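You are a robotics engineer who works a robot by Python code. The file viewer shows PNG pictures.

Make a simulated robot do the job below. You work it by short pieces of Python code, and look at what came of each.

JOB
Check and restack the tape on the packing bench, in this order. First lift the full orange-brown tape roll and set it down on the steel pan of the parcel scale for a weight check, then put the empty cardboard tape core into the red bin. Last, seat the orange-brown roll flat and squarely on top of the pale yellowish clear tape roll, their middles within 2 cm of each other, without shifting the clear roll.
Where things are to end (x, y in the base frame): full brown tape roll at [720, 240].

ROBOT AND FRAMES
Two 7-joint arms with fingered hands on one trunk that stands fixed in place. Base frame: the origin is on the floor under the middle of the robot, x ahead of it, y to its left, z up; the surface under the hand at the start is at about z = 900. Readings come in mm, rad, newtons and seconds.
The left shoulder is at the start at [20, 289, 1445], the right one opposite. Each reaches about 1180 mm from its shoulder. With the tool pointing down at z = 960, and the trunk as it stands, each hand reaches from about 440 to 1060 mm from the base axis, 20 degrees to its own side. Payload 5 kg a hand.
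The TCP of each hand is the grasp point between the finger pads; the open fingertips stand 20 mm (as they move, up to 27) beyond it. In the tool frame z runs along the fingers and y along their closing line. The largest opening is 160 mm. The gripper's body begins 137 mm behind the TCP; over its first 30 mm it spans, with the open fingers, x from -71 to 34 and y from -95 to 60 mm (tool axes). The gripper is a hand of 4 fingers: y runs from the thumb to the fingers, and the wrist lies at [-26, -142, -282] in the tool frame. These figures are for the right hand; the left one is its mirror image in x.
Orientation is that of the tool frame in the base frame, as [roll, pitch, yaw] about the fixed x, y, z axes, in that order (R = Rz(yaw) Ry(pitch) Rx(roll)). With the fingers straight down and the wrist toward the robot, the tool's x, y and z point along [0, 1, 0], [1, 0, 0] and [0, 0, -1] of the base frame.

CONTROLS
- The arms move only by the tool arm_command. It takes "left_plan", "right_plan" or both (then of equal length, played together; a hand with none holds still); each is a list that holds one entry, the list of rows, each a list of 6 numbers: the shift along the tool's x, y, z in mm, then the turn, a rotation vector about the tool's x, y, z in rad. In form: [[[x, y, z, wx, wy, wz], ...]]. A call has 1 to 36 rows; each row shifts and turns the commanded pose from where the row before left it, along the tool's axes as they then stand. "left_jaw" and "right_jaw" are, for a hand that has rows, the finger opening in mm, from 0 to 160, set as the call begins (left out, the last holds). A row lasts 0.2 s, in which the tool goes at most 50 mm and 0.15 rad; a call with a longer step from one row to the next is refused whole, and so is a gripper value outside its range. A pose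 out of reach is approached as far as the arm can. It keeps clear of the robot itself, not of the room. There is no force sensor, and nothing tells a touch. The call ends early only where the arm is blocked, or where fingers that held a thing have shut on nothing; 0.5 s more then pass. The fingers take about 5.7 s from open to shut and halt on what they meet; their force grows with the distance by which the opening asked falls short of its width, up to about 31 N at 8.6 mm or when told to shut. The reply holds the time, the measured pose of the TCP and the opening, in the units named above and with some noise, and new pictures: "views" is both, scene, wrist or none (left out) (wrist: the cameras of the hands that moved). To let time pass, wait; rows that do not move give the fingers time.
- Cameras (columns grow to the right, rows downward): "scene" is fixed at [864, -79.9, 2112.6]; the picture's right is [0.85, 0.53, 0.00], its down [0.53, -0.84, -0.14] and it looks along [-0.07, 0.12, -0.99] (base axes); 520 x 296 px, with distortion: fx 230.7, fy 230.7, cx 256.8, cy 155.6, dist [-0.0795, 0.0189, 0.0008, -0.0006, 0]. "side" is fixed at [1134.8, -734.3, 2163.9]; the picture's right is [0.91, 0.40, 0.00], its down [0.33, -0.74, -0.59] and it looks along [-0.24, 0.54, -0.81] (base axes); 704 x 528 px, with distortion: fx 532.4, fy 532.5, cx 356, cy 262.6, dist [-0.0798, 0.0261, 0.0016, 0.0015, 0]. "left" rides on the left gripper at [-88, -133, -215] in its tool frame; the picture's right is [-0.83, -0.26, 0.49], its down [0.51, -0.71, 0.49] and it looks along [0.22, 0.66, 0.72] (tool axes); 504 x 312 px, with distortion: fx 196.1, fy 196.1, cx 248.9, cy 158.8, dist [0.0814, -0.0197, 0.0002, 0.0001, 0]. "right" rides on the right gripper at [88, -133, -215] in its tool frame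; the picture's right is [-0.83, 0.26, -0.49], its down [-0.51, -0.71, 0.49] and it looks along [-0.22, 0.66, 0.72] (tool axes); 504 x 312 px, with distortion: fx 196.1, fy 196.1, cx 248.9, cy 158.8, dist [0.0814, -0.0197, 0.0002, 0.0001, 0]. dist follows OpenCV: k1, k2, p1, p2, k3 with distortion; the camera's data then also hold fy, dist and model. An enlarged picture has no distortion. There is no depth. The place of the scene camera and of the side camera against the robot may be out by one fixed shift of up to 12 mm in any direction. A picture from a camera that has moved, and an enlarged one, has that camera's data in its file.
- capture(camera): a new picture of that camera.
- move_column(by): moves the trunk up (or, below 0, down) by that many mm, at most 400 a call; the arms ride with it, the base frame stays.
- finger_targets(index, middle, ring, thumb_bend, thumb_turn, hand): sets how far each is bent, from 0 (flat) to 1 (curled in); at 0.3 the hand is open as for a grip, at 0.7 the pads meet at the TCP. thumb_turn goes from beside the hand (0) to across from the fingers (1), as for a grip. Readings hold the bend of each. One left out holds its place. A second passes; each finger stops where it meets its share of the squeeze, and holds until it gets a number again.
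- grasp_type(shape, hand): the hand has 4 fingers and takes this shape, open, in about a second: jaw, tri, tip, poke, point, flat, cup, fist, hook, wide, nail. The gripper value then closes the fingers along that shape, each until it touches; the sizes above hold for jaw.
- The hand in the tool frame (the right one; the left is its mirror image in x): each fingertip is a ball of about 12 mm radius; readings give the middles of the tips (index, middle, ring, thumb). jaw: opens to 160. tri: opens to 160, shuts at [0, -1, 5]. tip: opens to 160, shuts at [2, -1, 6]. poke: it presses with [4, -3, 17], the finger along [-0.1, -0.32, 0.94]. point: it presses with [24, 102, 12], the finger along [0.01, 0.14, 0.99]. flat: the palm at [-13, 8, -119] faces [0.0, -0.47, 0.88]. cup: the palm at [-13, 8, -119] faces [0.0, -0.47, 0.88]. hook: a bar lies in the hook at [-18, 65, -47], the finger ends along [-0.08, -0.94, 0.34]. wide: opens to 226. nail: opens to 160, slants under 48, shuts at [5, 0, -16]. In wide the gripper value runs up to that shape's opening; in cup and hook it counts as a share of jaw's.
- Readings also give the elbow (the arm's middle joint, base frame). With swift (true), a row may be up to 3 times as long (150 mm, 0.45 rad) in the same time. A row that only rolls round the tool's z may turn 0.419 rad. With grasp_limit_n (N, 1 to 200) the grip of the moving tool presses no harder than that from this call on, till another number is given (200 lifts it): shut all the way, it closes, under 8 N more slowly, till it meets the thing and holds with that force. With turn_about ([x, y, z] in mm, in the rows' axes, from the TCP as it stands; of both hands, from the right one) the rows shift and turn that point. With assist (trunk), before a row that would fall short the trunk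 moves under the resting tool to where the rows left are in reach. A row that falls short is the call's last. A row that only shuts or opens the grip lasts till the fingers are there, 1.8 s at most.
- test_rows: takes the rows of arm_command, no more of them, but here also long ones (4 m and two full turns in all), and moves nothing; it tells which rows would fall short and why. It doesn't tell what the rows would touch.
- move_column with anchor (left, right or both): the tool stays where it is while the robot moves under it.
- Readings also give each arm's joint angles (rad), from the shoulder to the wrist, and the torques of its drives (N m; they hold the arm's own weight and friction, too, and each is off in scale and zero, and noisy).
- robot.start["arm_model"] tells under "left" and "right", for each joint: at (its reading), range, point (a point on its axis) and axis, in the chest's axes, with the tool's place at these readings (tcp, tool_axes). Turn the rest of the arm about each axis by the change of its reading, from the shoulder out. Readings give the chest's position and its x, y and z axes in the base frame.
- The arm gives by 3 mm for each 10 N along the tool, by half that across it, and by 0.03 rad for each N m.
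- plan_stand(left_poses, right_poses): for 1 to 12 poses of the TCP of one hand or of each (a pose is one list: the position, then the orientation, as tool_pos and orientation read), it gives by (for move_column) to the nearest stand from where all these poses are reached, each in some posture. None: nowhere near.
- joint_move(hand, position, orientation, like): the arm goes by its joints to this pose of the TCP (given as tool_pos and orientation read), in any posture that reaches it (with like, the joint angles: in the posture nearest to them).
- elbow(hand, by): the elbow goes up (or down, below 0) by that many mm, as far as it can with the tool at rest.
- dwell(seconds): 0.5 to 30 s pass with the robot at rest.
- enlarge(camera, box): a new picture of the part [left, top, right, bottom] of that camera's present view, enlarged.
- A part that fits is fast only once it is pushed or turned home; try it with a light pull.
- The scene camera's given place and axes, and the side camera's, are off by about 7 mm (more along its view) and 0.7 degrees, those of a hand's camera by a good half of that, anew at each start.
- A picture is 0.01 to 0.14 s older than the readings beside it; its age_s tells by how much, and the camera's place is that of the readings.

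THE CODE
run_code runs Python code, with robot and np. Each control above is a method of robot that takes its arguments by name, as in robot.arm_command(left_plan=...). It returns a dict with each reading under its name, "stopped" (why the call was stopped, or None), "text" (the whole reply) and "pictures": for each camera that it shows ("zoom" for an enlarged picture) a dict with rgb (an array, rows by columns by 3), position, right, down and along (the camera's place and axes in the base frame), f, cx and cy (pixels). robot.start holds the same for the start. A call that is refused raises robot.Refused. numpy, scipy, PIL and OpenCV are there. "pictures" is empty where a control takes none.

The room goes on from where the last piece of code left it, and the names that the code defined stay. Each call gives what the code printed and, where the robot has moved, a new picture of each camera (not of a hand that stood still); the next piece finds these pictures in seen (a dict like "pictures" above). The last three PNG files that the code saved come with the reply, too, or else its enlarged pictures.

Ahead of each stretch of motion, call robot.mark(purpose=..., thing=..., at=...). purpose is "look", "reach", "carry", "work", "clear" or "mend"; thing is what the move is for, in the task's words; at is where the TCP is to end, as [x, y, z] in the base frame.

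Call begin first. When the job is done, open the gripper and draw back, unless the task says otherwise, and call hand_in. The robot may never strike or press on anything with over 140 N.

Request:
begin()

```text
The code runs in /workdir/runs/start0.
time: 0.0
left_tool_pos: [590.0, 401.6, 1295.1]
left_orientation: [-3.14, 0.002, 1.57]
left_finger_gap: 159.5
left_shape: jaw
left_bend: [0.3, 0.3, 0.3, 0.3, 0.97]
left_fingertips: [[-11.0, 90.7, 5.0], [19.7, 91.8, 6.6], [48.5, 92.8, -0.5], [0.0, -92.5, 3.0]]
left_joint angles: [2.969, 0.335, -0.159, 2.18, -0.855, -0.138, 0.496]
left_joint torques: [30.12, -12.79, 8.11, -18.9, -0.28, 3.28, 0.32]
left_elbow: [126.9, 440.9, 1851.7]
right_tool_pos: [682.9, -119.0, 1254.7]
right_orientation: [-3.14, 0.002, 1.57]
right_finger_gap: 159.5
right_shape: jaw
right_bend: [0.3, 0.3, 0.3, 0.3, 0.97]
right_fingertips: [[10.6, 90.1, 4.6], [-19.2, 92.0, 6.0], [-47.7, 93.3, -0.4], [-0.3, -93.3, 2.5]]
right_joint angles: [2.515, 0.276, 0.588, 1.955, 1.529, 0.641, -1.59]
right_joint torques: [43.86, 3.17, 10.87, -16.08, -2.34, -0.18, 0.35]
right_elbow: [300.1, -392.6, 1778.1]
trunk travel left (down, up): [-447.0, 243.0]
chest position: [10.3, 2.7, 1444.8]
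chest axes: [[1.0, 0.0, -0.0065], [0.0, 1.0, -0.0014], [0.0065, 0.0014, 1.0]]
at 0 s; pictures: scene, right, left, side
```

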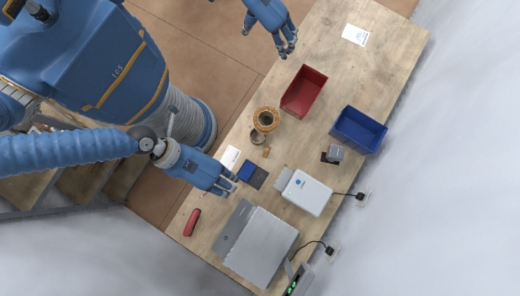

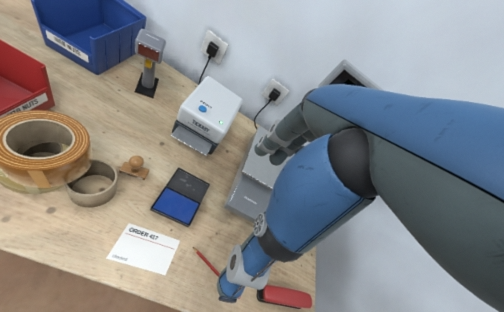

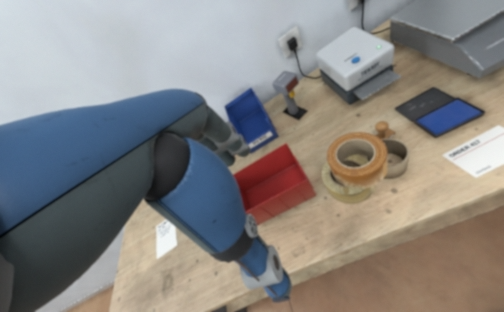

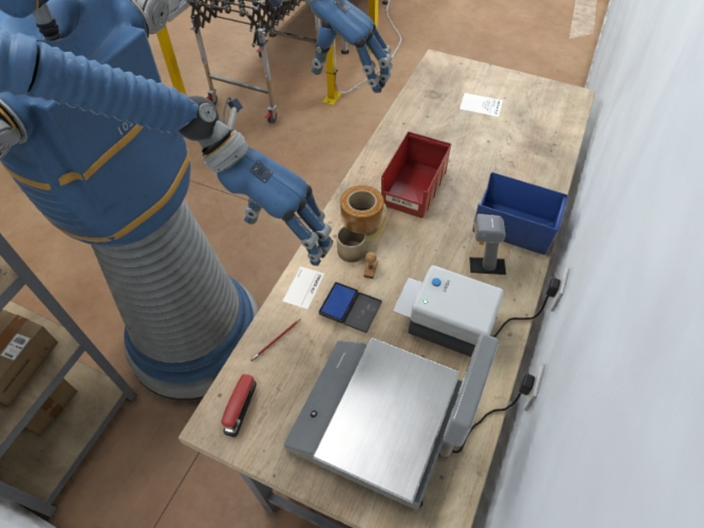

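```python
import json
print(robot.start.keys())
print(robot.start["arm_model"])
for k,p in robot.start["pictures"].items():
    print(k,{a:b for a,b in p.items() if a!='rgb'})
from PIL import Image
def sv(p,n): Image.fromarray(np.asarray(p['rgb']).astype('uint8')).save(n)
Z={}
for nm,cam,box in [('a','side',[315,170,415,290]),('b','scene',[235,95,295,165]),('c','right',[0,100,160,220])]:
    r=robot.enlarge(camera=cam,box=box); p=r['pictures']['zoom']; Z[nm]=p; sv(p,nm+'.png'); print(p['rgb'].shape,{a:b for a,b in p.items() if a!='rgb'})
```

```text
dict_keys(['stopped', 'text', 'time', 'left_tool_pos', 'left_orientation', 'left_finger_gap', 'left_shape', 'left_bend', 'left_fingertips', 'left_joint angles', 'left_joint torques', 'left_elbow', 'right_tool_pos', 'right_orientation', 'right_finger_gap', 'right_shape', 'right_bend', 'right_fingertips', 'right_joint angles', 'right_joint torques', 'right_elbow', 'trunk travel left (down, up)', 'chest position', 'chest axes', 'pictures', 'arm_model'])
{'left': {'at': [2.96811, 0.33441, -0.15865, 2.18009, -0.85539, -0.1384, 0.49602], 'range': [[-1.15192, 2.96706], [-0.40143, 2.56563], [-2.56563, 2.56563], [0.03491, 2.51327], [-2.86234, 2.86234], [-2.00713, 2.00713], [-3.00197, 3.00197]], 'point': [[10.6, 206.3, 1.3], [10.5, 287.1, 1.4], [31.6, 331.0, 126.4], [114.1, 438.5, 410.7], [230.4, 442.2, 339.2], [427.4, 424.1, 140.0], [461.0, 424.2, 96.5]], 'axis': [[0.0, -1.0, -0.0014], [-0.9861, -0.0002, 0.1661], [-0.1569, -0.327, -0.9319], [-0.2096, 0.9331, -0.2921], [-0.7016, 0.0645, 0.7096], [-0.3765, -0.8791, -0.2923], [-0.6114, -0.0013, 0.7913]], 'slides': [False, False, False, False, False, False, False], 'tcp': [573.2, 398.2, -140.3], 'tool_axes': [[-0.0002, 1.0, 0.0015], [0.9999, 0.0002, 0.012], [0.012, 0.0015, -0.9999]]}, 'right':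 {'at': [2.51502, 0.27629, 0.58887, 1.95547, 1.52926, 0.64036, -1.58965], 'range': [[-1.15192, 2.96706], [-0.40143, 2.56563], [-2.56563, 2.56563], [0.03491, 2.51327], [-2.86234, 2.86234], [-2.00713, 2.00713], [-3.00197, 3.00197]], 'point': [[10.6, -210.2, 0.7], [10.6, -291.0, 0.6], [85.6, -327.8, 105.6], [287.1, -394.9, 338.1], [380.9, -317.7, 275.8], [521.0, -149.7, 99.9], [554.6, -149.6, 56.4]], 'axis': [[0.0, -1.0, -0.0014], [0.8138, 0.0008, -0.5811], [0.5591, -0.2738, 0.7826], [-0.3203, 0.7993, 0.5084], [0.499, 0.5985, -0.6267], [-0.7913, 0.0198, -0.6112], [0.6113, 0.0015, -0.7914]], 'slides': [False, False, False, False, False, False, False], 'tcp': [666.8, -122.8, -180.3], 'tool_axes': [[-0.0001, 1.0, 0.0018], [0.9999, 0.0001, 0.0119], [0.0119, 0.0018, -0.9999]]}}
scene {'position': array([ 864. ,  -79.9, 2112.6]), 'right': array([0.8451, 0.5347, 0.    ]), 'down': array([ 0.5294, -0.8367, -0.1402]), 'along': array([-0.075 ,  0.1185, -0.9901]), 'f': 230.7, 'cx': 256.8, 'cy': 155.6, 'fy': 230.7, 'dist': array([-0.0795,  0.0189,  0.0008, -0.0006,  0.    ]), 'model': 'radial', 'age_s': 0.04}
right {'position': array([ 550.7,  -31.9, 1471.2]), 'right': array([ 0.2595, -0.8341,  0.4868]), 'down': array([-0.7099, -0.5066, -0.4894]), 'along': array([ 0.6548, -0.2185, -0.7235]), 'f': 196.1, 'cx': 248.9, 'cy': 158.8, 'fy': 196.1, 'dist': array([ 0.0814, -0.0197,  0.0002,  0.0001,  0.    ]), 'model': 'radial', 'age_s': 0.03}
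left {'position': array([ 456.5,  314.4, 1509.7]), 'right': array([-0.2583, -0.8351, -0.4857]), 'down': array([-0.7103,  0.5048, -0.4904]), 'along': array([ 0.6547,  0.2183, -0.7236]), 'f': 196.1, 'cx': 248.9, 'cy': 158.8, 'fy': 196.1, 'dist': array([ 0.0814, -0.0197,  0.0002,  0.0001,  0.    ]), 'model': 'radial', 'age_s': 0.055}
side {'position': array([1134.8, -734.3, 2163.9]), 'right': array([0.9147, 0.404 , 0.    ]), 'down': array([ 0.3257, -0.7373, -0.5919]), 'along': array([-0.2392,  0.5414, -0.806 ]), 'f': 532.4, 'cx': 356.0, 'cy': 262.6, 'fy': 532.5, 'dist': array([-0.0798,  0.0261,  0.0016,  0.0015,  0.    ]), 'model': 'radial', 'age_s': 0.024}
(525, 704, 3) {'position': array([1134.8, -734.3, 2163.9]), 'right': array([0.9147, 0.404 , 0.    ]), 'down': array([ 0.3257, -0.7373, -0.5919]), 'along': array([-0.2392,  0.5414, -0.806 ]), 'f': 2321.9, 'cx': 312.5, 'cy': 405.2, 'age_s': 0.024}
(295, 520, 3) {'position': array([ 864. ,  -79.9, 2112.6]), 'right': array([0.8451, 0.5347, 0.    ]), 'down': array([ 0.5294, -0.8367, -0.1402]), 'along': array([-0.075 ,  0.1185, -0.9901]), 'f': 965.7, 'cx': 225.2, 'cy': 255.7, 'age_s': 0.04}
(313, 504, 3) {'position': array([ 550.7,  -31.9, 1471.2]), 'right': array([ 0.2595, -0.8341,  0.4868]), 'down': array([-0.7099, -0.5066, -0.4894]), 'along': array([ 0.6548, -0.2185, -0.7235]), 'f': 521.7, 'cx': 658.0, 'cy': 153.2, 'age_s': 0.03}
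at 0 s; pictures: a.png, b.png, c.png
```

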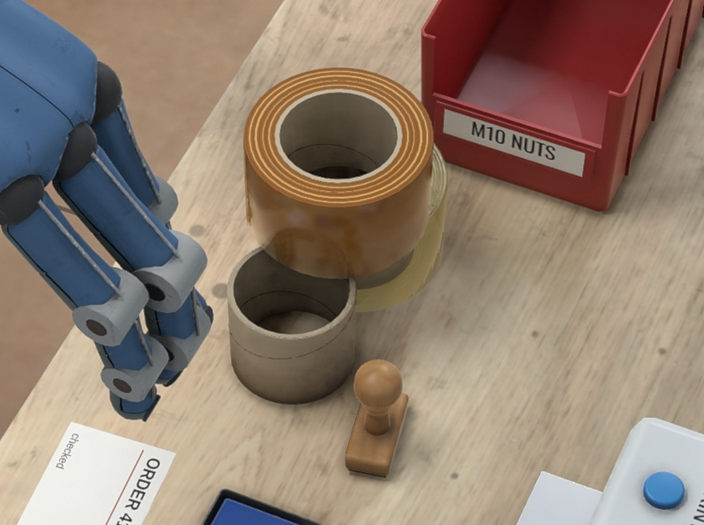

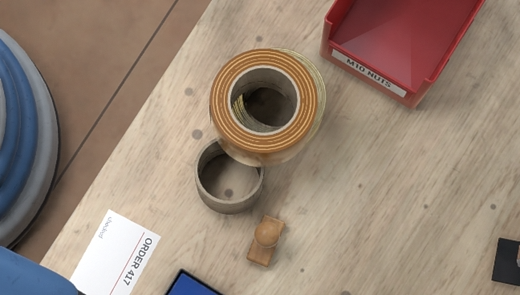

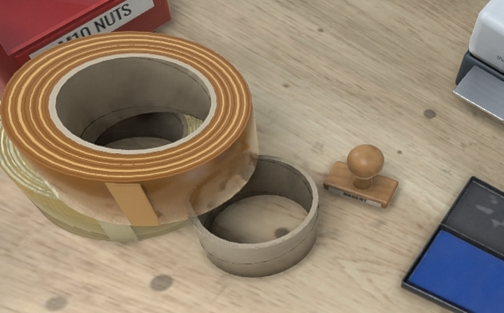

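```python
for nm,cam,box in [('a','side',[320,180,410,270]),('b','scene',[243,102,287,150]),('c','left',[310,120,420,210])]:
    r=robot.enlarge(camera=cam,box=box); p=r['pictures']['zoom']; Z[cam]=p; sv(p,nm+'.png'); print(p['rgb'].shape,{a:b for a,b in p.items() if a!='rgb'})
Z['right']=Z['c']
```

```text
(525, 704, 3) {'position': array([1134.8, -734.3, 2163.9]), 'right': array([0.9147, 0.404 , 0.    ]), 'down': array([ 0.3257, -0.7373, -0.5919]), 'along': array([-0.2392,  0.5414, -0.806 ]), 'f': 3095.1, 'cx': 299.7, 'cy': 481.7, 'age_s': 0.024}
(295, 520, 3) {'position': array([ 864. ,  -79.9, 2112.6]), 'right': array([0.8451, 0.5347, 0.    ]), 'down': array([ 0.5294, -0.8367, -0.1402]), 'along': array([-0.075 ,  0.1185, -0.9901]), 'f': 1409.5, 'cx': 209.4, 'cy': 329.4, 'age_s': 0.04}
(313, 504, 3) {'position': array([ 456.5,  314.4, 1509.7]), 'right': array([-0.2583, -0.8351, -0.4857]), 'down': array([-0.7103,  0.5048, -0.4904]), 'along': array([ 0.6547,  0.2183, -0.7236]), 'f': 688.7, 'cx': -141.0, 'cy': 134.9, 'age_s': 0.055}
at 0 s; pictures: a.png, b.png, c.png
```

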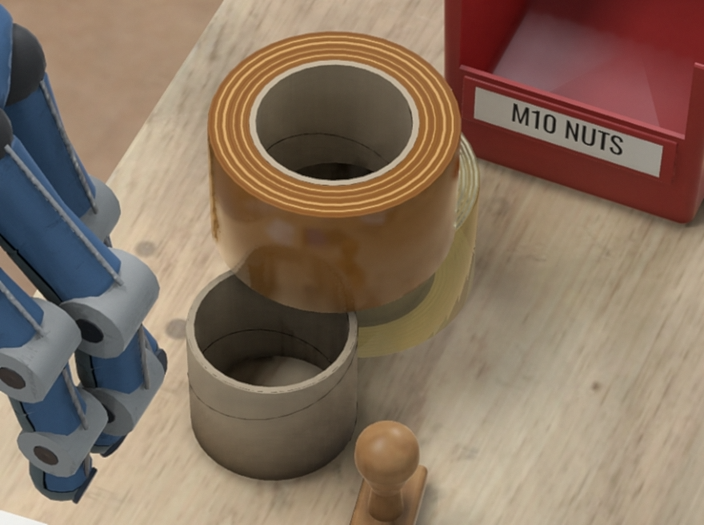

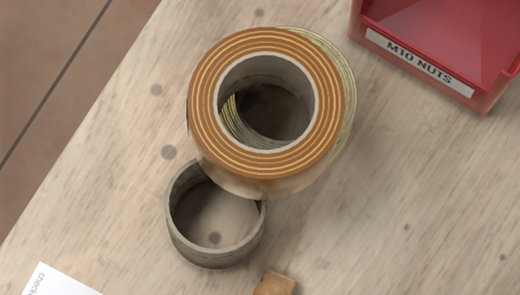

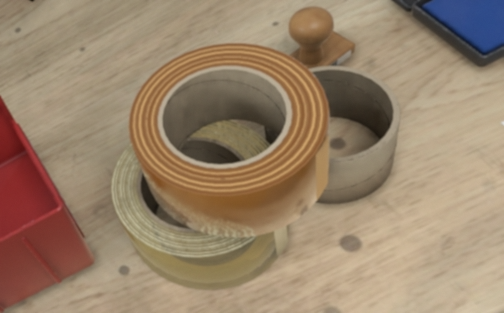

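```python
import cv2
from scipy.optimize import least_squares
from scipy.spatial.transform import Rotation as Ro
def camR(p): 
    M=np.array([p['right'],p['down'],p['along']],float).T
    u,s,v=np.linalg.svd(M); return u@v
def ray(p,uv):
    K=np.array([[p['f'],0,p['cx']],[0,p.get('fy',p['f']),p['cy']],[0,0,1]])
    d=np.array(p.get('dist',np.zeros(5)),float)
    n=cv2.undistortPoints(np.array([[uv]],float),K,d)[0,0]
    v=camR(p)@np.array([n[0],n[1],1]); return np.array(p['position'],float),v/np.linalg.norm(v)
def atz(p,uv,z):
    o,v=ray(p,uv); return o+v*(z-o[2])/v[2]
def proj(p,X):
    X=np.atleast_2d(np.array(X,float)); c=(X-np.array(p['position']))@camR(p)
    K=np.array([[p['f'],0,p['cx']],[0,p.get('fy',p['f']),p['cy']],[0,0,1]])
    return cv2.projectPoints(c,np.zeros(3),np.zeros(3),K,np.array(p.get('dist',np.zeros(5)),float))[0][:,0]
def tri(obs):
    A=np.zeros((3,3));b=np.zeros(3);rs=[ray(p,uv) for p,uv in obs]
    for o,v in rs:
        M=np.eye(3)-np.outer(v,v);A+=M;b+=M@o
    X=np.linalg.solve(A,b); return X.round(1),[round(float(np.linalg.norm(np.cross(X-o,v))),1) for o,v in rs]
np.set_printoptions(precision=3,suppress=True,linewidth=150)
k1={'side':(177,329),'scene':(169,152),'right':(161,282),'left':(350,243)}
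print(tri([(Z[c],k1[c]) for c in k1]))
for c in k1: print(c,atz(Z[c],k1[c],900))
k2={'side':(146,248),'scene':(156,90),'right':(57,302)}
print(tri([(Z[c],k2[c]) for c in k2]))
top={'side':(334,122),'scene':(266,102),'right':(131,103),'left':(227,117)}
print(tri([(Z[c],top[c]) for c in top]))
k3={'scene':(214,238),'right':(282,232),'left':(338,143)}
print(tri([(Z[c],k3[c]) for c in k3]))
st={'side':(387,452),'right':(365,161),'left':(311,26)}
print(tri([(Z[c],st[c]) for c in st]))
for nm,cam,box in [('a','side',[270,320,510,520]),('b','side',[365,120,470,225]),('c','scene',[195,185,325,296])]:
    r=robot.enlarge(camera=cam,box=box); p=r['pictures']['zoom']; Z[nm+'2']=p; sv(p,nm+'.png')
```

```text
(array([654.7, 168.5, 906.6]), [10.5, 10.7, 6.4, 14.2])
side [660.52  179.727 900.   ]
scene [657.219 180.05  900.   ]
right [652.132 165.026 900.   ]
left [647.418 156.07  900.   ]
(array([616.2, 220.9, 892.7]), [7.6, 2.6, 9.6])
(array([ 721.7,  213.4, 1048.5]), [11.9, 9.4, 4.1, 17.2])
(array([726.6, 121.8, 909.7]), [13.9, 4.0, 11.0])
(array([802.1,  91. , 968.4]), [13.8, 2.1, 11.8])
at 0 s; pictures: a.png, b.png, c.png
```

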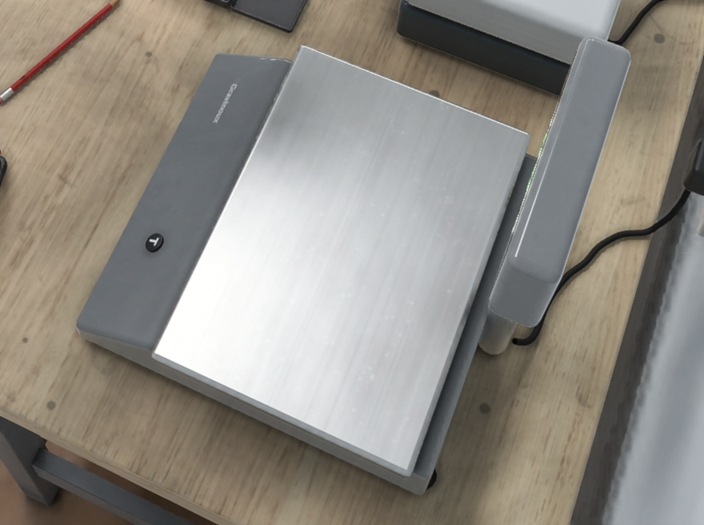

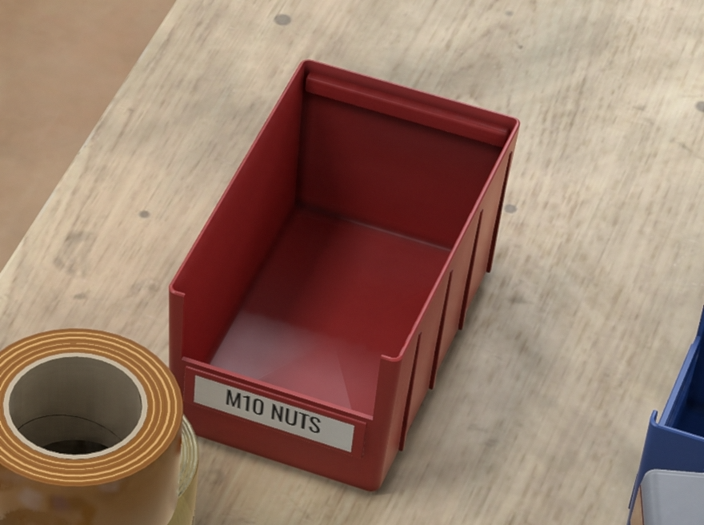

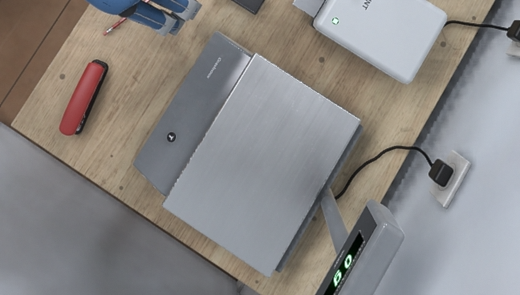

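```python
S=robot.start['pictures']
X0,X1,Y0,Y1=500,1400,-600,1000
gx,gy=np.meshgrid(np.arange(X1,X0,-1.),np.arange(Y1,Y0,-1.),indexing='ij')
G=np.stack([gx,gy,np.full_like(gx,900)],-1)
def warp(p,G=G):
    c=(G-np.array(p['position']))@camR(p)
    u=(p['f']*c[...,0]/c[...,2]+p['cx']).astype('f4'); v=(p['f']*c[...,1]/c[...,2]+p['cy']).astype('f4')
    h,w=p['rgb'].shape[:2]; m=(u>1)&(u<w-2)&(v>1)&(v<h-2)&(c[...,2]>0)
    return cv2.remap(np.asarray(p['rgb']).astype('uint8'),u,v,cv2.INTER_LINEAR),m
tiles={'side':[[x,y,x+200,y+150] for x,y in [(400,40),(330,140),(420,160),(260,240),(400,260),(170,340),(330,375)]],
 'scene':[[x,y,x+130,y+74] for x,y in [(300,0),(245,50),(310,60),(205,110),(290,120),(165,170),(260,180),(190,220)]],
 'right':[[x,y,x+170,y+105] for x,y in [(0,0),(0,80),(0,170),(100,60),(100,140),(70,205),(170,205)]],
 'left':[[x,y,x+170,y+105] for x,y in [(100,200),(200,170),(240,80),(334,40),(334,120),(300,170)]]}
T={};MO={}
for c in tiles:
    T[c]=[robot.enlarge(camera=c,box=b)['pictures']['zoom'] for b in tiles[c]]
    mo=np.zeros(G.shape,'uint8')
    for p in T[c]:
        im,m=warp(p); mo[m]=im[m]
    MO[c]=mo
Image.fromarray(np.vstack([MO['side'],MO['scene']])).save('a.png');Image.fromarray(np.vstack([MO['right'],MO['left']])).save('b.png')
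```

```text
at 0 s; pictures: a.png, b.png
```

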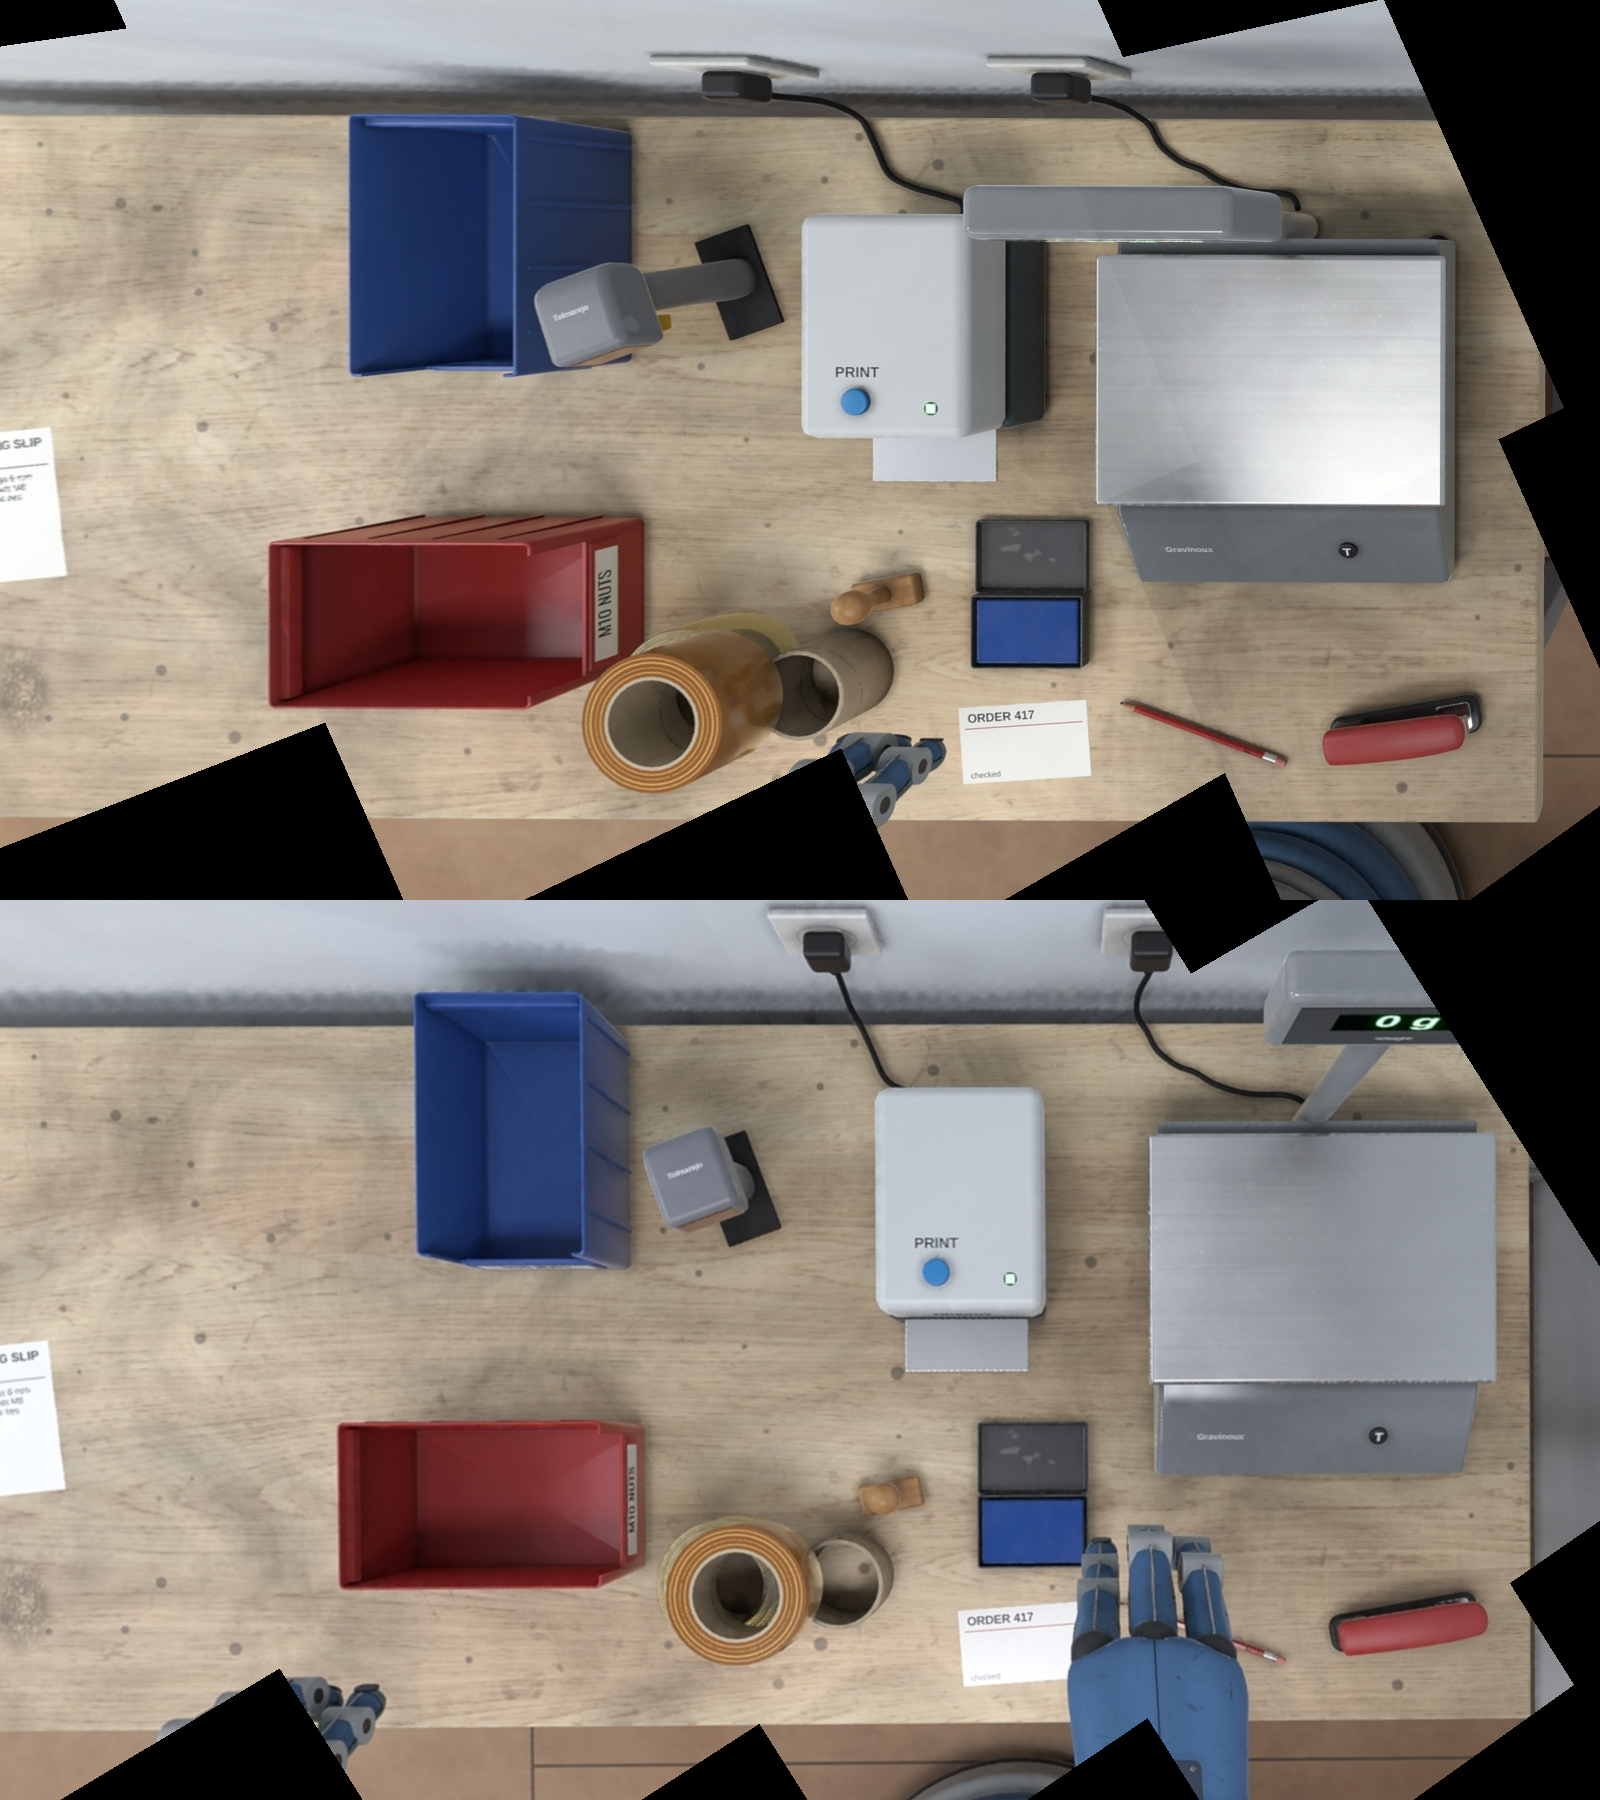

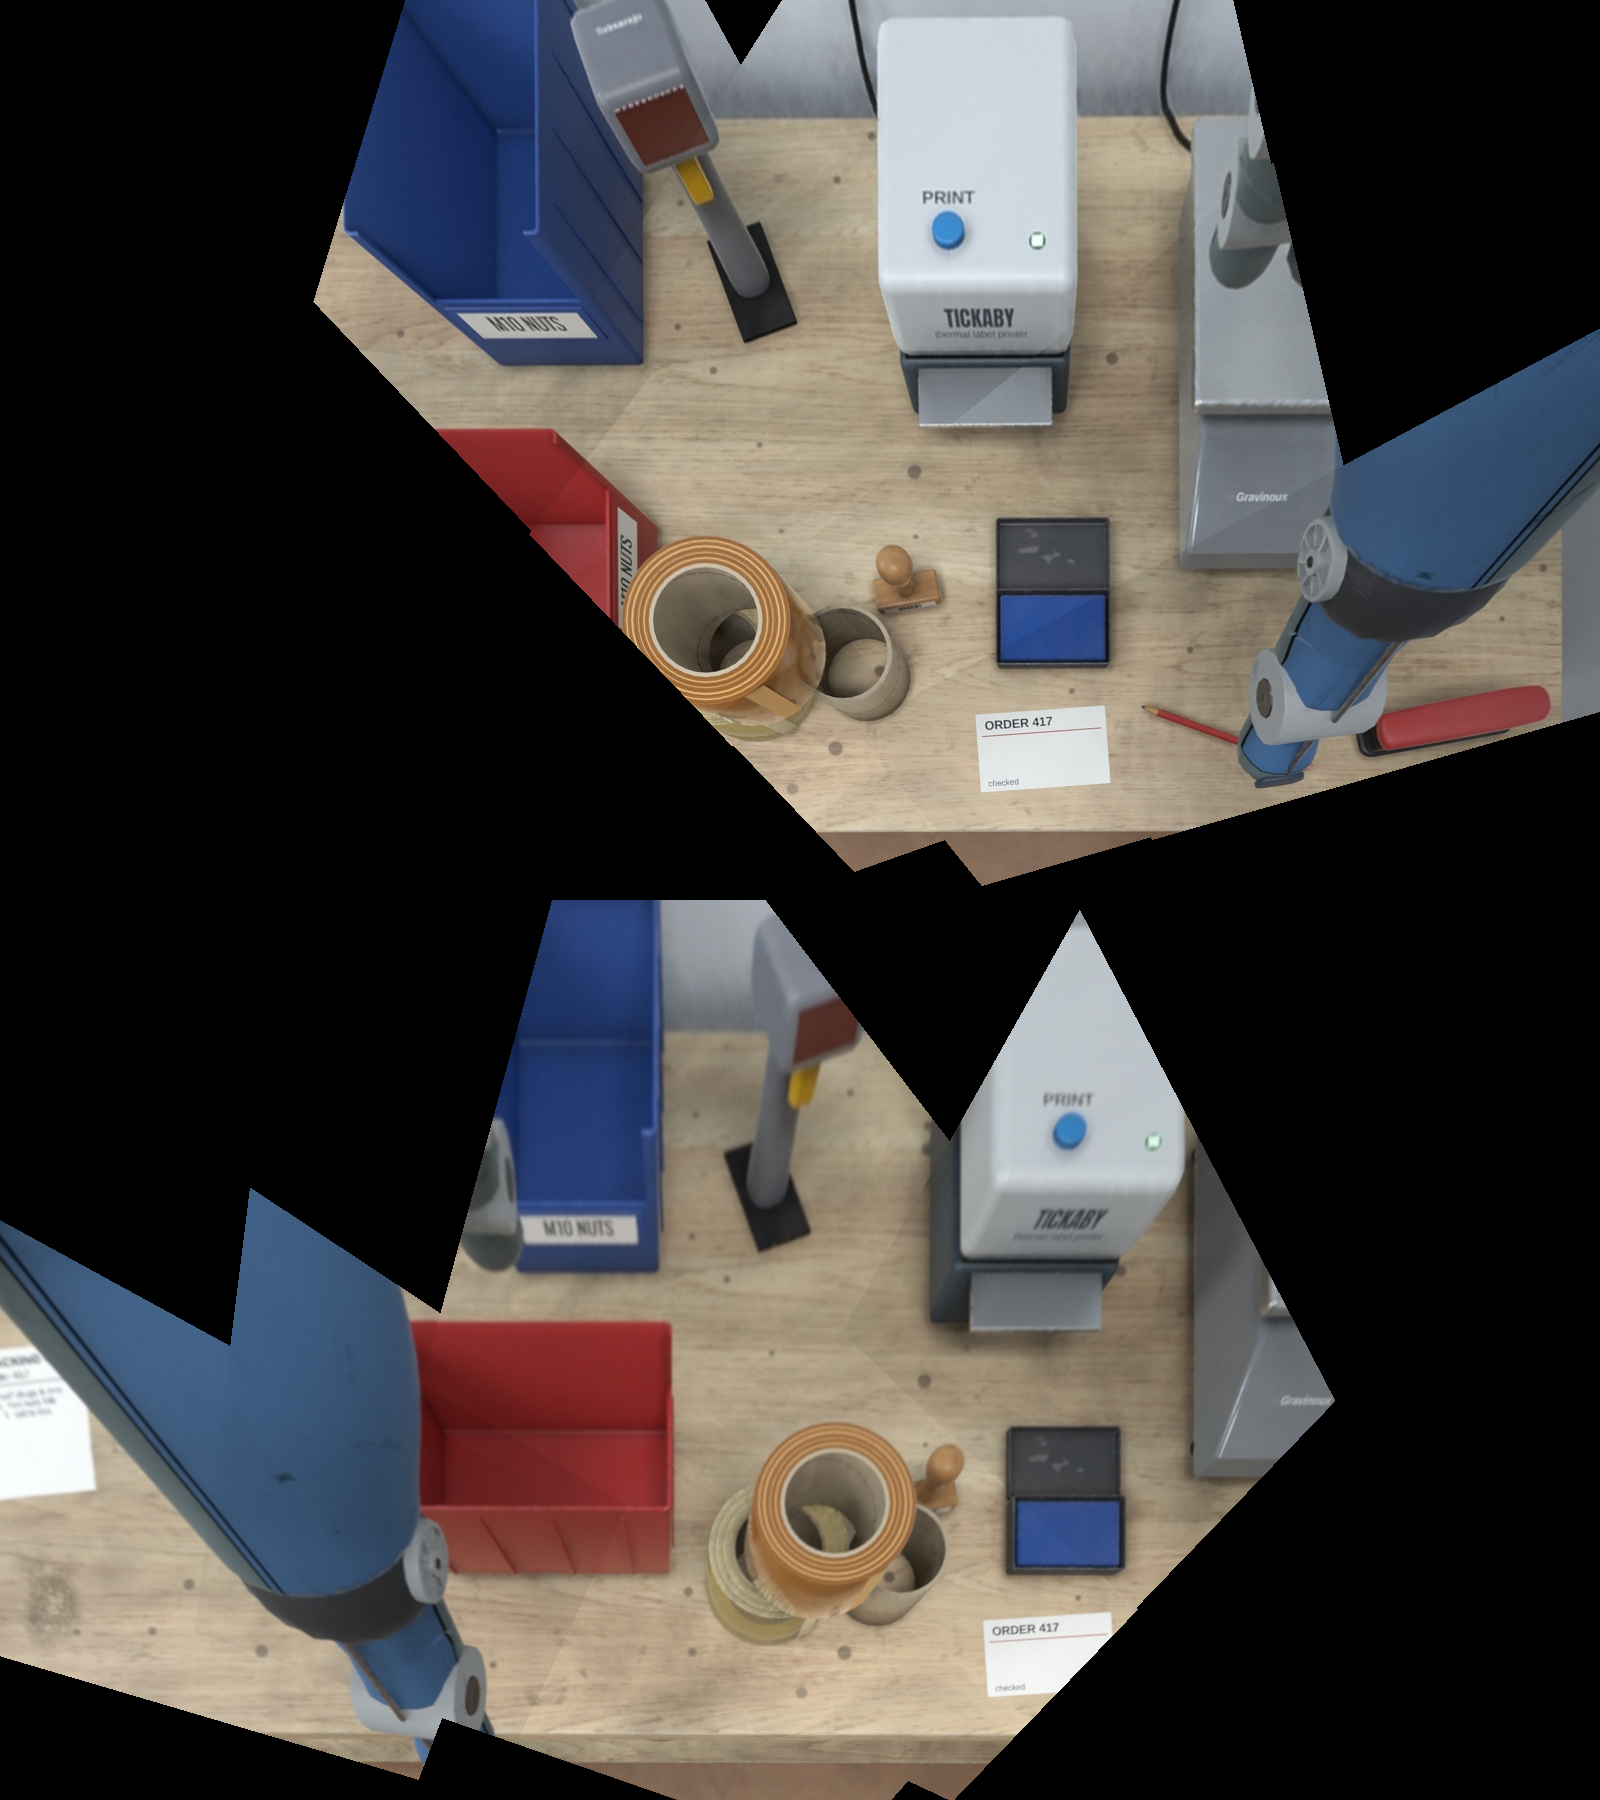

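```python
cams=['side','scene','right','left']
PL=[[(669,201),(665,208),None,(695,214)],[(824,180),(820,186),(837,180),(850,193)],[(701,368),(698,373),(713,370),(727,379)],[(747,440),(744,446),(759,444),(771,452)],
[None,(897,473),(914,471),(924,481)],[(959,708),(959,710),(976,714),(983,720)],[(1086,700),None,(1105,705),(1111,712)],[(1091,775),None,(1110,782),None],[(964,784),(964,786),(981,792),(988,797)],
[(1171,645),None,(1190,649),None],[(161,670),(161,682),None,(189,684)],[(235,736),(235,748),None,(261,751)],[(1401,787),(1397,785),None,None],[(202,426),(200,438),None,None],[(120,203),(115,215),None,None],
[(1517,567),(1510,565),None,None],[None,(1092,360),(1112,358),None],[(1477,618),None,(1501,618),None],[None,(821,744),(835,748),(844,753)],[None,(779,784),(792,789),(801,793)],[(66,575),(65,588),None,(95,590)]]
P3=[[(931,408),(1010,378),(1037,240),(1153,241)],[(855,401),(936,372),(948,228),(1070,229)],[(652,723),(735,694),(706,619),(835,602)],[(1189,549),(1220,536),(1261,496),None],[(1347,549),(1378,535),None,None],
[(1098,257),(1150,235),None,None],[(1441,259),(1495,233),None,None],[(1441,504),(1496,481),None,None],[(1097,502),(1151,482),(1196,402),None],
[(270,543),(338,524),None,None],[(270,707),(340,688),None,None],[(529,543),(600,521),(553,430),(671,423)],[(529,707),(600,687),None,(670,608)]]
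def mdir(c,uv):
    v=np.array([1400-uv[1],1000-uv[0],900.])-S[c]['position']; return v/np.linalg.norm(v)
EXTRA=[]
def BA():
    n=len(PL)
    x0=np.concatenate([np.zeros(24),np.zeros(3),[900],np.ravel([[1400-[q for q in p if q][0][1],1000-[q for q in p if q][0][0]] for p in PL]),np.ravel([[1400-p[1][1],1000-p[1][0],950] for p in P3])])
    def res(x):
        d=x[:24].reshape(4,6);sh=x[24:27];zt=x[27];A=x[28:28+2*n].reshape(-1,2);B=x[28+2*n:].reshape(-1,3);r=[]
        pos=[S[c]['position']+d[i,:3]+(sh if i<2 else 0) for i,c in enumerate(cams)];Rs=[Ro.from_rotvec(d[i,3:]/1000).as_matrix() for i in range(4)]
        for X,p in list(zip(np.c_[A,np.full(n,zt)],PL))+list(zip(B,P3)):
            for i,uv in enumerate(p):
                if uv: r+=list(np.cross(X-pos[i],Rs[i]@mdir(cams[i],uv))/0.7)
        for i,X,v,s in EXTRA: r+=list(np.cross(X-pos[i],Rs[i]@v)/s)
        for i in range(4):
            k=1 if i<2 else .55
            r+=list(d[i,:3]/(5*k))+list(d[i,3:]/(8*k))
        r+=list(sh/6)+[(zt-900)/5]
        return np.array(r)
    s=least_squares(res,x0);x=s.x
    print(s.cost,x[:24].reshape(4,6),x[24:28]);print(x[28+2*n:].reshape(-1,3).round(1))
    C=np.linalg.inv(s.jac.T@s.jac);print('sd',np.sqrt(np.diag(C))[28+2*n+6:28+2*n+9])
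    return x
xb=BA()
def fix(p,c):
    i=cams.index(c);d=xb[:24].reshape(4,6)[i];q=dict(p);R=camR(p)
    if i<2:
        q['position']=p['position']+d[:3]+xb[24:27];R=Ro.from_rotvec(d[3:]/1000).as_matrix()@R
    else:
        R0=camR(S[c]);q['position']=p['position']+R@R0.T@d[:3];R=R@R0.T@Ro.from_rotvec(d[3:]/1000).as_matrix()@R0
    q['right'],q['down'],q['along']=R.T;return q
def tips(r,h):
    return np.array(r[h+'_tool_pos'])+np.array(r[h+'_fingertips'])@Ro.from_euler('xyz',r[h+'_orientation']).as_matrix().T
def drawtips(p,r,h):
    im=np.asarray(p['rgb']).astype('uint8').copy()
    for X in tips(r,h):
        u=proj(p,X)[0];rad=12*p['f']/((X-p['position'])@p['along'])
        cv2.circle(im,tuple(int(round(a)) for a in u),int(rad),(255,255,0),1)
    return im
ims=[]
for cam,box,h in [('side',[230,180,350,280],'right'),('side',[300,20,400,100],'left'),('scene',[230,10,305,65],'left'),('right',[200,250,270,312],'right'),('left',[240,250,310,312],'left')]:
    p=robot.enlarge(camera=cam,box=box)['pictures']['zoom'];Z[cam+h]=p;ims.append(drawtips(fix(p,cam),robot.start,h))
Image.fromarray(np.hstack(ims[:2])).save('a.png');Image.fromarray(ims[2]).save('b.png');Image.fromarray(np.hstack(ims[3:])).save('c.png')
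```

```text
30.27583812459531 [[-2.532 -1.169 -2.896 -2.633  4.983  7.173]
 [ 1.908 -2.61   3.392 -9.289  8.944 -3.426]
 [-1.336 -0.769 -5.137  1.099  2.45  -1.88 ]
 [ 1.524  1.913  3.03   1.422  1.438  5.028]] [ -0.899  -5.442   0.714 906.469]
[[ 994.9  -36.8 1046.5]
 [1000.5   28.1 1049.3]
 [ 716.9  205.2 1049.7]
 [ 854.2 -231.5  969.5]
 [ 855.  -380.9  970.5]
 [1129.4 -163.4 1007.4]
 [1129.6 -477.4 1013.1]
 [ 905.1 -478.7 1010.5]
 [ 905.  -163.8 1008.5]
 [ 868.2  563.  1030. ]
 [ 721.8  562.  1030.7]
 [ 869.4  331.3 1030.1]
 [ 722.4  330.9 1030.7]]
sd [2.181 2.167 2.662]
at 0 s; pictures: a.png, b.png, c.png
```

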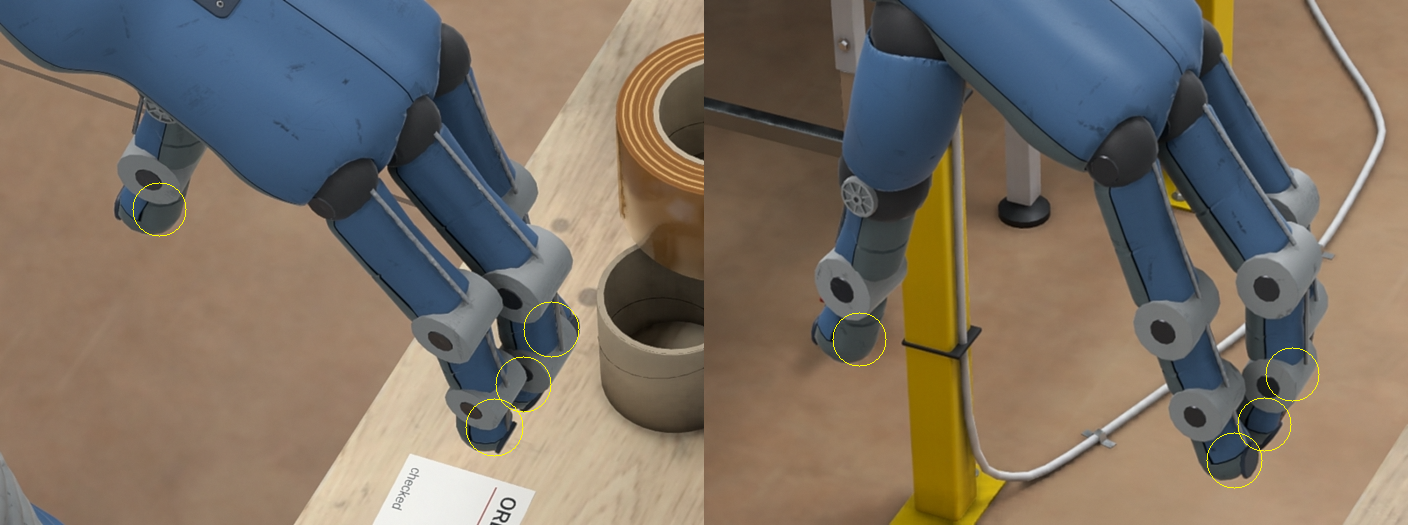

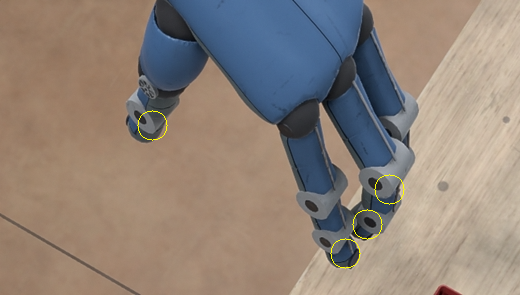

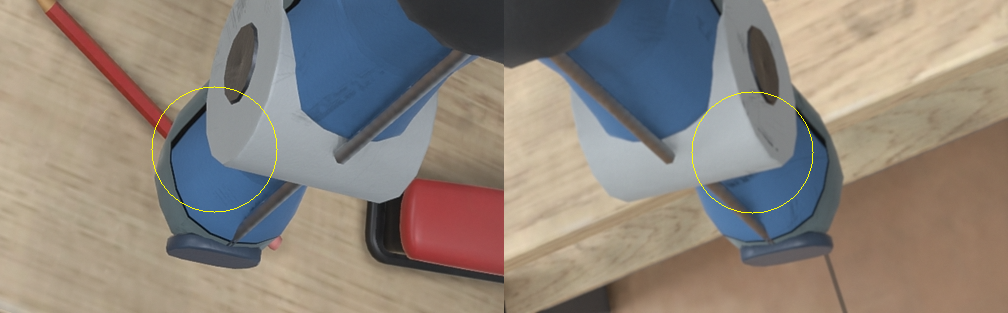

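```python
ZF={c:fix(Z[c],c) for c in cams}
def fitc(obs,x0,z=None):
    def res(x):
        return np.array([np.linalg.norm(atz(p,uv,x[2] if z is None else z)[:2]-x[:2])-x[3] for p,L in obs for uv in L])
    s=least_squares(res,x0,diff_step=1e-4);return s.x.round(1),s.fun.round(1)
print('brown',fitc([(ZF['side'],[(208,125),(461,120),(333,31),(336,216)]),(ZF['scene'],[(188,103),(345,101),(266,27),(266,179)]),(ZF['left'],[(130,120),(329,115),(228,44),(228,193)]),(ZF['right'],[(252,105),(130,31),(130,184),(1,105)])],[717,205,1050,65]))
print('brown hole',fitc([(ZF['side'],[(256,122),(413,121),(334,65),(335,179)]),(ZF['scene'],[(218,102),(315,102),(266,55),(266,149)]),(ZF['left'],[(163,118),(287,117),(226,72),(226,164)])],[717,205,1050,40]))
print('core',fitc([(ZF['side'],[(187,325),(358,323),(272,393),(210,281)]),(ZF['scene'],[(165,205),(267,205),(215,253)]),(ZF['left'],[(400,115),(335,66),(340,167)]),(ZF['right'],[(319,200),(262,155),(255,251),(192,215)])],[725,140,975,42]))
print('clear top',fitc([(ZF['left'],[(112,190),(131,143),(130,230),(200,256),(240,249)]),(ZF['scene'],[(357,95),(330,40),(290,26),(345,138)]),(ZF['side'],[(480,175),(465,133),(463,224)])],[720,240,975,62]))
def circ(im,p,c,r,col):
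    t=np.linspace(0,2*np.pi,60);P=np.c_[c[0]+r*np.cos(t),c[1]+r*np.sin(t),np.full(60,c[2])]
    for u in proj(p,P): cv2.circle(im,tuple(int(round(a)) for a in u),1,col,-1)
print('core bottom',fitc([(ZF['side'],[(275,479),(215,456),(338,452)]),(ZF['scene'],[(215,268)]),(ZF['left'],[(335,202),(380,184)]),(ZF['right'],[(255,276),(305,254)])],[725,140,906,42],906))
print('clear bottom',fitc([(ZF['side'],[(365,357),(440,329),(468,285)]),(ZF['left'],[(210,289),(150,269),(265,269)]),(ZF['right'],[(115,241),(55,226)])],[725,240,906,62],906))
```

```text
brown (array([ 716.6,  205.1, 1049.6,   61.3]), array([-0.1,  0.8,  0.7, -1.1, -1.1,  1.1, -0.4,  0.4, -0.9,  0.5, -1.2, -1.3,  0.3,  0.1,  2.3,  0. ]))
brown hole (array([ 716.3,  206.1, 1049. ,   37.9]), array([ 0.1,  0.7,  0.4, -0.8, -0.8,  0.8, -0.5,  0.6, -0.7,  1.5, -1.1, -0.2]))
core (array([716.5, 130.2, 975.7,  42.6]), array([-0.9,  0.2, -1.7,  0.4, -1.4,  0.5, -0.4,  0.3,  0.8,  2.1,  0.9, -0.5,  1.9, -2.3]))
clear top (array([716.4, 235.8, 978.8,  62.2]), array([-1. , -1.9, -0.6, -0.6,  0.7,  0.2,  1.4, -0.4,  0.7,  0.5,  1.4, -0.3]))
core bottom (array([716.8, 129.7, 887.4,  40.9]), array([ 0. , -1.4, -0.2,  0.5, -0.3,  0.3,  0.7,  0.2]))
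clear bottom (array([715.5, 237.6, 795.4,  61.1]), array([ 0.5,  0. , -0.6, -0.6,  0.6, -0.9,  0.1,  0.8]))
at 0 s; pictures: none, as the robot has not moved
```

```python
from scipy.spatial.transform import Slerp
R0=np.array([[0,1,0],[1,0,0],[0,0,-1.]]).T
def RY(deg): return Ro.from_euler('z',deg,degrees=True).as_matrix()@R0
def pose(r,h): return np.array(r[h+'_tool_pos'],float),Ro.from_euler('xyz',r[h+'_orientation']).as_matrix()
CMD={h:pose(robot.start,h) for h in ['left','right']}
def path(start,pts,R1,step=42,blend=50,turn=(0,1),nmin=2):
    p0,Ra=start;P=[p0]+[np.array(p,float) for p in pts];D=[P[0]]
    for i in range(1,len(P)-1):
        a,b=P[i-1]-P[i],P[i+1]-P[i];la,lb=np.linalg.norm(a),np.linalg.norm(b)
        A=P[i]+a/la*min(blend,la/2);B=P[i]+b/lb*min(blend*1.5,lb/2)
        D+=[(1-t)**2*A+2*t*(1-t)*P[i]+t*t*B for t in np.linspace(0,1,20)]
    D=np.array(D+[P[-1]]);s=np.r_[0,np.cumsum(np.linalg.norm(np.diff(D,axis=0),axis=1))];L=s[-1]
    rv=Ro.from_matrix(Ra.T@R1).as_rotvec()
    for n in range(nmin,37):
        k=np.arange(n)+.5;v=np.minimum(1,np.minimum(k,n-k)/3.);u=np.cumsum(v)/v.sum()
        Q=np.array([np.interp(u*L,s,D[:,j]) for j in range(3)]).T
        w=np.clip((u-turn[0])/(turn[1]-turn[0]),0,1)
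        rows=[];p,R=p0,Ra
        for q,wi in zip(Q,w):
            Rn=Ra@Ro.from_rotvec(rv*wi).as_matrix();rows.append(list(R.T@(q-p))+list(Ro.from_matrix(R.T@Rn).as_rotvec()));p,R=q,Rn
        rows=np.array(rows)
        if np.linalg.norm(rows[:,:3],axis=1).max()<=step and np.linalg.norm(rows[:,3:],axis=1).max()<=.14: return rows.tolist(),(p,R)
    raise Exception('too long')
def show(r,h):
    print(r['stopped'],r['time']);
    for k in ['tool_pos','orientation','finger_gap','bend','fingertips','joint angles','joint torques','elbow']: print(' ',k,r[h+'_'+k])
    print(' chest',r.get('chest position'))
def go(h,pts,R1,jaw=None,test=False,extra={},**k):
    rows,end=path(CMD[h],pts,R1,**k);a={h+'_plan':[rows]}
    if test: print(len(rows),robot.test_rows(**a)['text']);return
    if jaw is not None:a[h+'_jaw']=jaw
    r=robot.arm_command(**a,**extra);CMD[h]=end if not r['stopped'] else pose(r,h);print(len(rows),'rows to',end[0]);show(r,h);return r
def PZ(p,yaw): return list(map(float,p))+list(Ro.from_matrix(RY(yaw)).as_euler('xyz'))
print(robot.plan_stand(right_poses=[PZ([716,211,1022],25),PZ([716,211,1150],25),PZ([1005,-310,1053],0),PZ([1005,-310,1150],0)],left_poses=[PZ([718,128,962],5),PZ([718,128,1150],5),PZ([790,440,1150],-90),PZ([790,440,965],-90)])['text'])
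a,e=path(CMD['right'],[[716,211,1170],[716,211,1022]],RY(25),turn=(0,.7))
b,e=path(e,[[716,211,1150],[800,-200,1150],[1005,-310,1130],[1005,-310,1053]],RY(0),turn=(.15,.85))
print(robot.test_rows(right_plan=[a])['text'])
def longrows(start,poses):
    p,R=start;rows=[]
    for q,Rn in poses:
        q=np.array(q,float);rows.append([float(x) for x in list(R.T@(q-p))+list(Ro.from_matrix(R.T@Rn).as_rotvec())]);p,R=q,Rn
    return rows
print(robot.test_rows(right_plan=[longrows(CMD['right'],[([716,211,1150],RY(25)),([716,211,1022],RY(25)),([716,211,1130],RY(25)),([800,-200,1130],RY(10)),([1005,-310,1130],RY(0)),([1005,-310,1053],RY(0))])])['text'])
print(robot.test_rows(left_plan=[longrows(CMD['left'],[([718,128,1100],RY(5)),([718,128,962],RY(5)),([718,128,1130],RY(5)),([790,440,1130],RY(-90)),([790,440,965],RY(-90))])])['text'])
```

```text
by: None
every row is in reach
right fingertips at the last pose, as now bent (base frame): [[793.0, 258.0, 1020.0], [806.0, 232.0, 1019.0], [819.0, 206.0, 1024.0], [630.0, 171.0, 1021.0]]
every row is in reach
right fingertips at the last pose, as now bent (base frame): [[1095.0, -300.0, 1050.0], [1096.0, -330.0, 1049.0], [1097.0, -359.0, 1055.0], [911.0, -311.0, 1051.0]]
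left hand would fall short: row 5 (row 5: the arm is stretched; short by 21.0 mm and 0.0 rad; the last pose is in reach with the trunk moved by -50.0 mm; with assist the robot looks for a place from which the rows are in reach)
left fingertips at the last pose, as now bent (base frame): [[778.0, 348.0, 962.0], [808.0, 348.0, 961.0], [837.0, 347.0, 967.0], [789.0, 532.0, 964.0]]
at 0 s; pictures: scene, side
```

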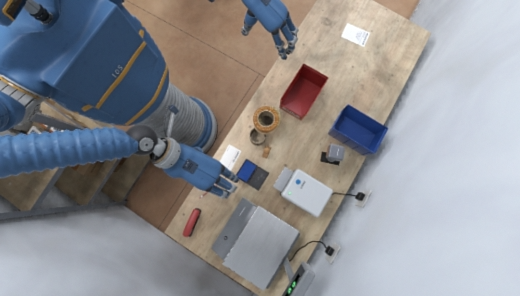

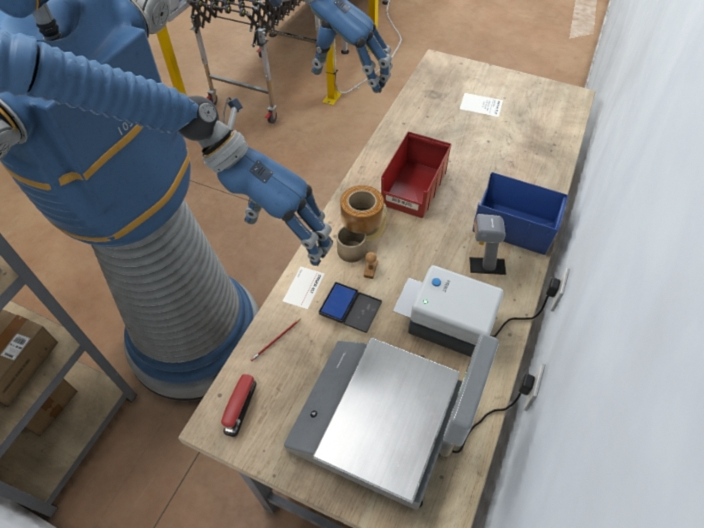

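```python
def RT(yaw,tilt): return RY(yaw)@Ro.from_euler('y',tilt,degrees=True).as_matrix()
print(RT(-90,10)@np.array([26,-142,-282]))
print(robot.test_rows(left_plan=[longrows(CMD['left'],[([718,128,1100],RT(5,10)),([718,128,962],RT(5,10)),([718,128,1130],RT(5,10)),([785,430,1130],RT(-85,10)),([785,430,965],RT(-85,10))])])['text'])
BR=np.array([718,207,0.]);Rg=RY(20);g=BR+4*Rg[:,0]
robot.mark(purpose='reach',thing='full orange-brown tape roll',at=[g[0],g[1],1022])
r=go('right',[[g[0],g[1],1160],[g[0],g[1],1100]],Rg,turn=(0,.85))
```

```text
[-23.364 142.    282.231]
every row is in reach
left fingertips at the last pose, as now bent (base frame): [[782.0, 338.0, 960.0], [812.0, 340.0, 964.0], [839.0, 341.0, 975.0], [776.0, 522.0, 964.0]]
13 rows to [ 716.632  210.759 1100.   ]
None 3.9
  tool_pos [715.5, 209.0, 1100.4]
  orientation [-3.139, 0.004, 1.925]
  finger_gap 159.6
  bend [0.3, 0.3, 0.3, 0.3, 0.97]
  fingertips [[10.6, 90.1, 4.6], [-19.2, 92.0, 6.0], [-47.7, 93.3, -0.4], [-0.3, -93.3, 2.5]]
  joint angles [2.065, -0.234, 0.759, 1.396, 1.529, 0.574, -1.71]
  joint torques [50.36, 15.67, 10.14, -15.78, -2.15, -0.52, 0.28]
  elbow [409.9, -161.6, 1626.3]
 chest [9.4, 4.8, 1444.0]
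at 4 s; pictures: scene, right, side
```

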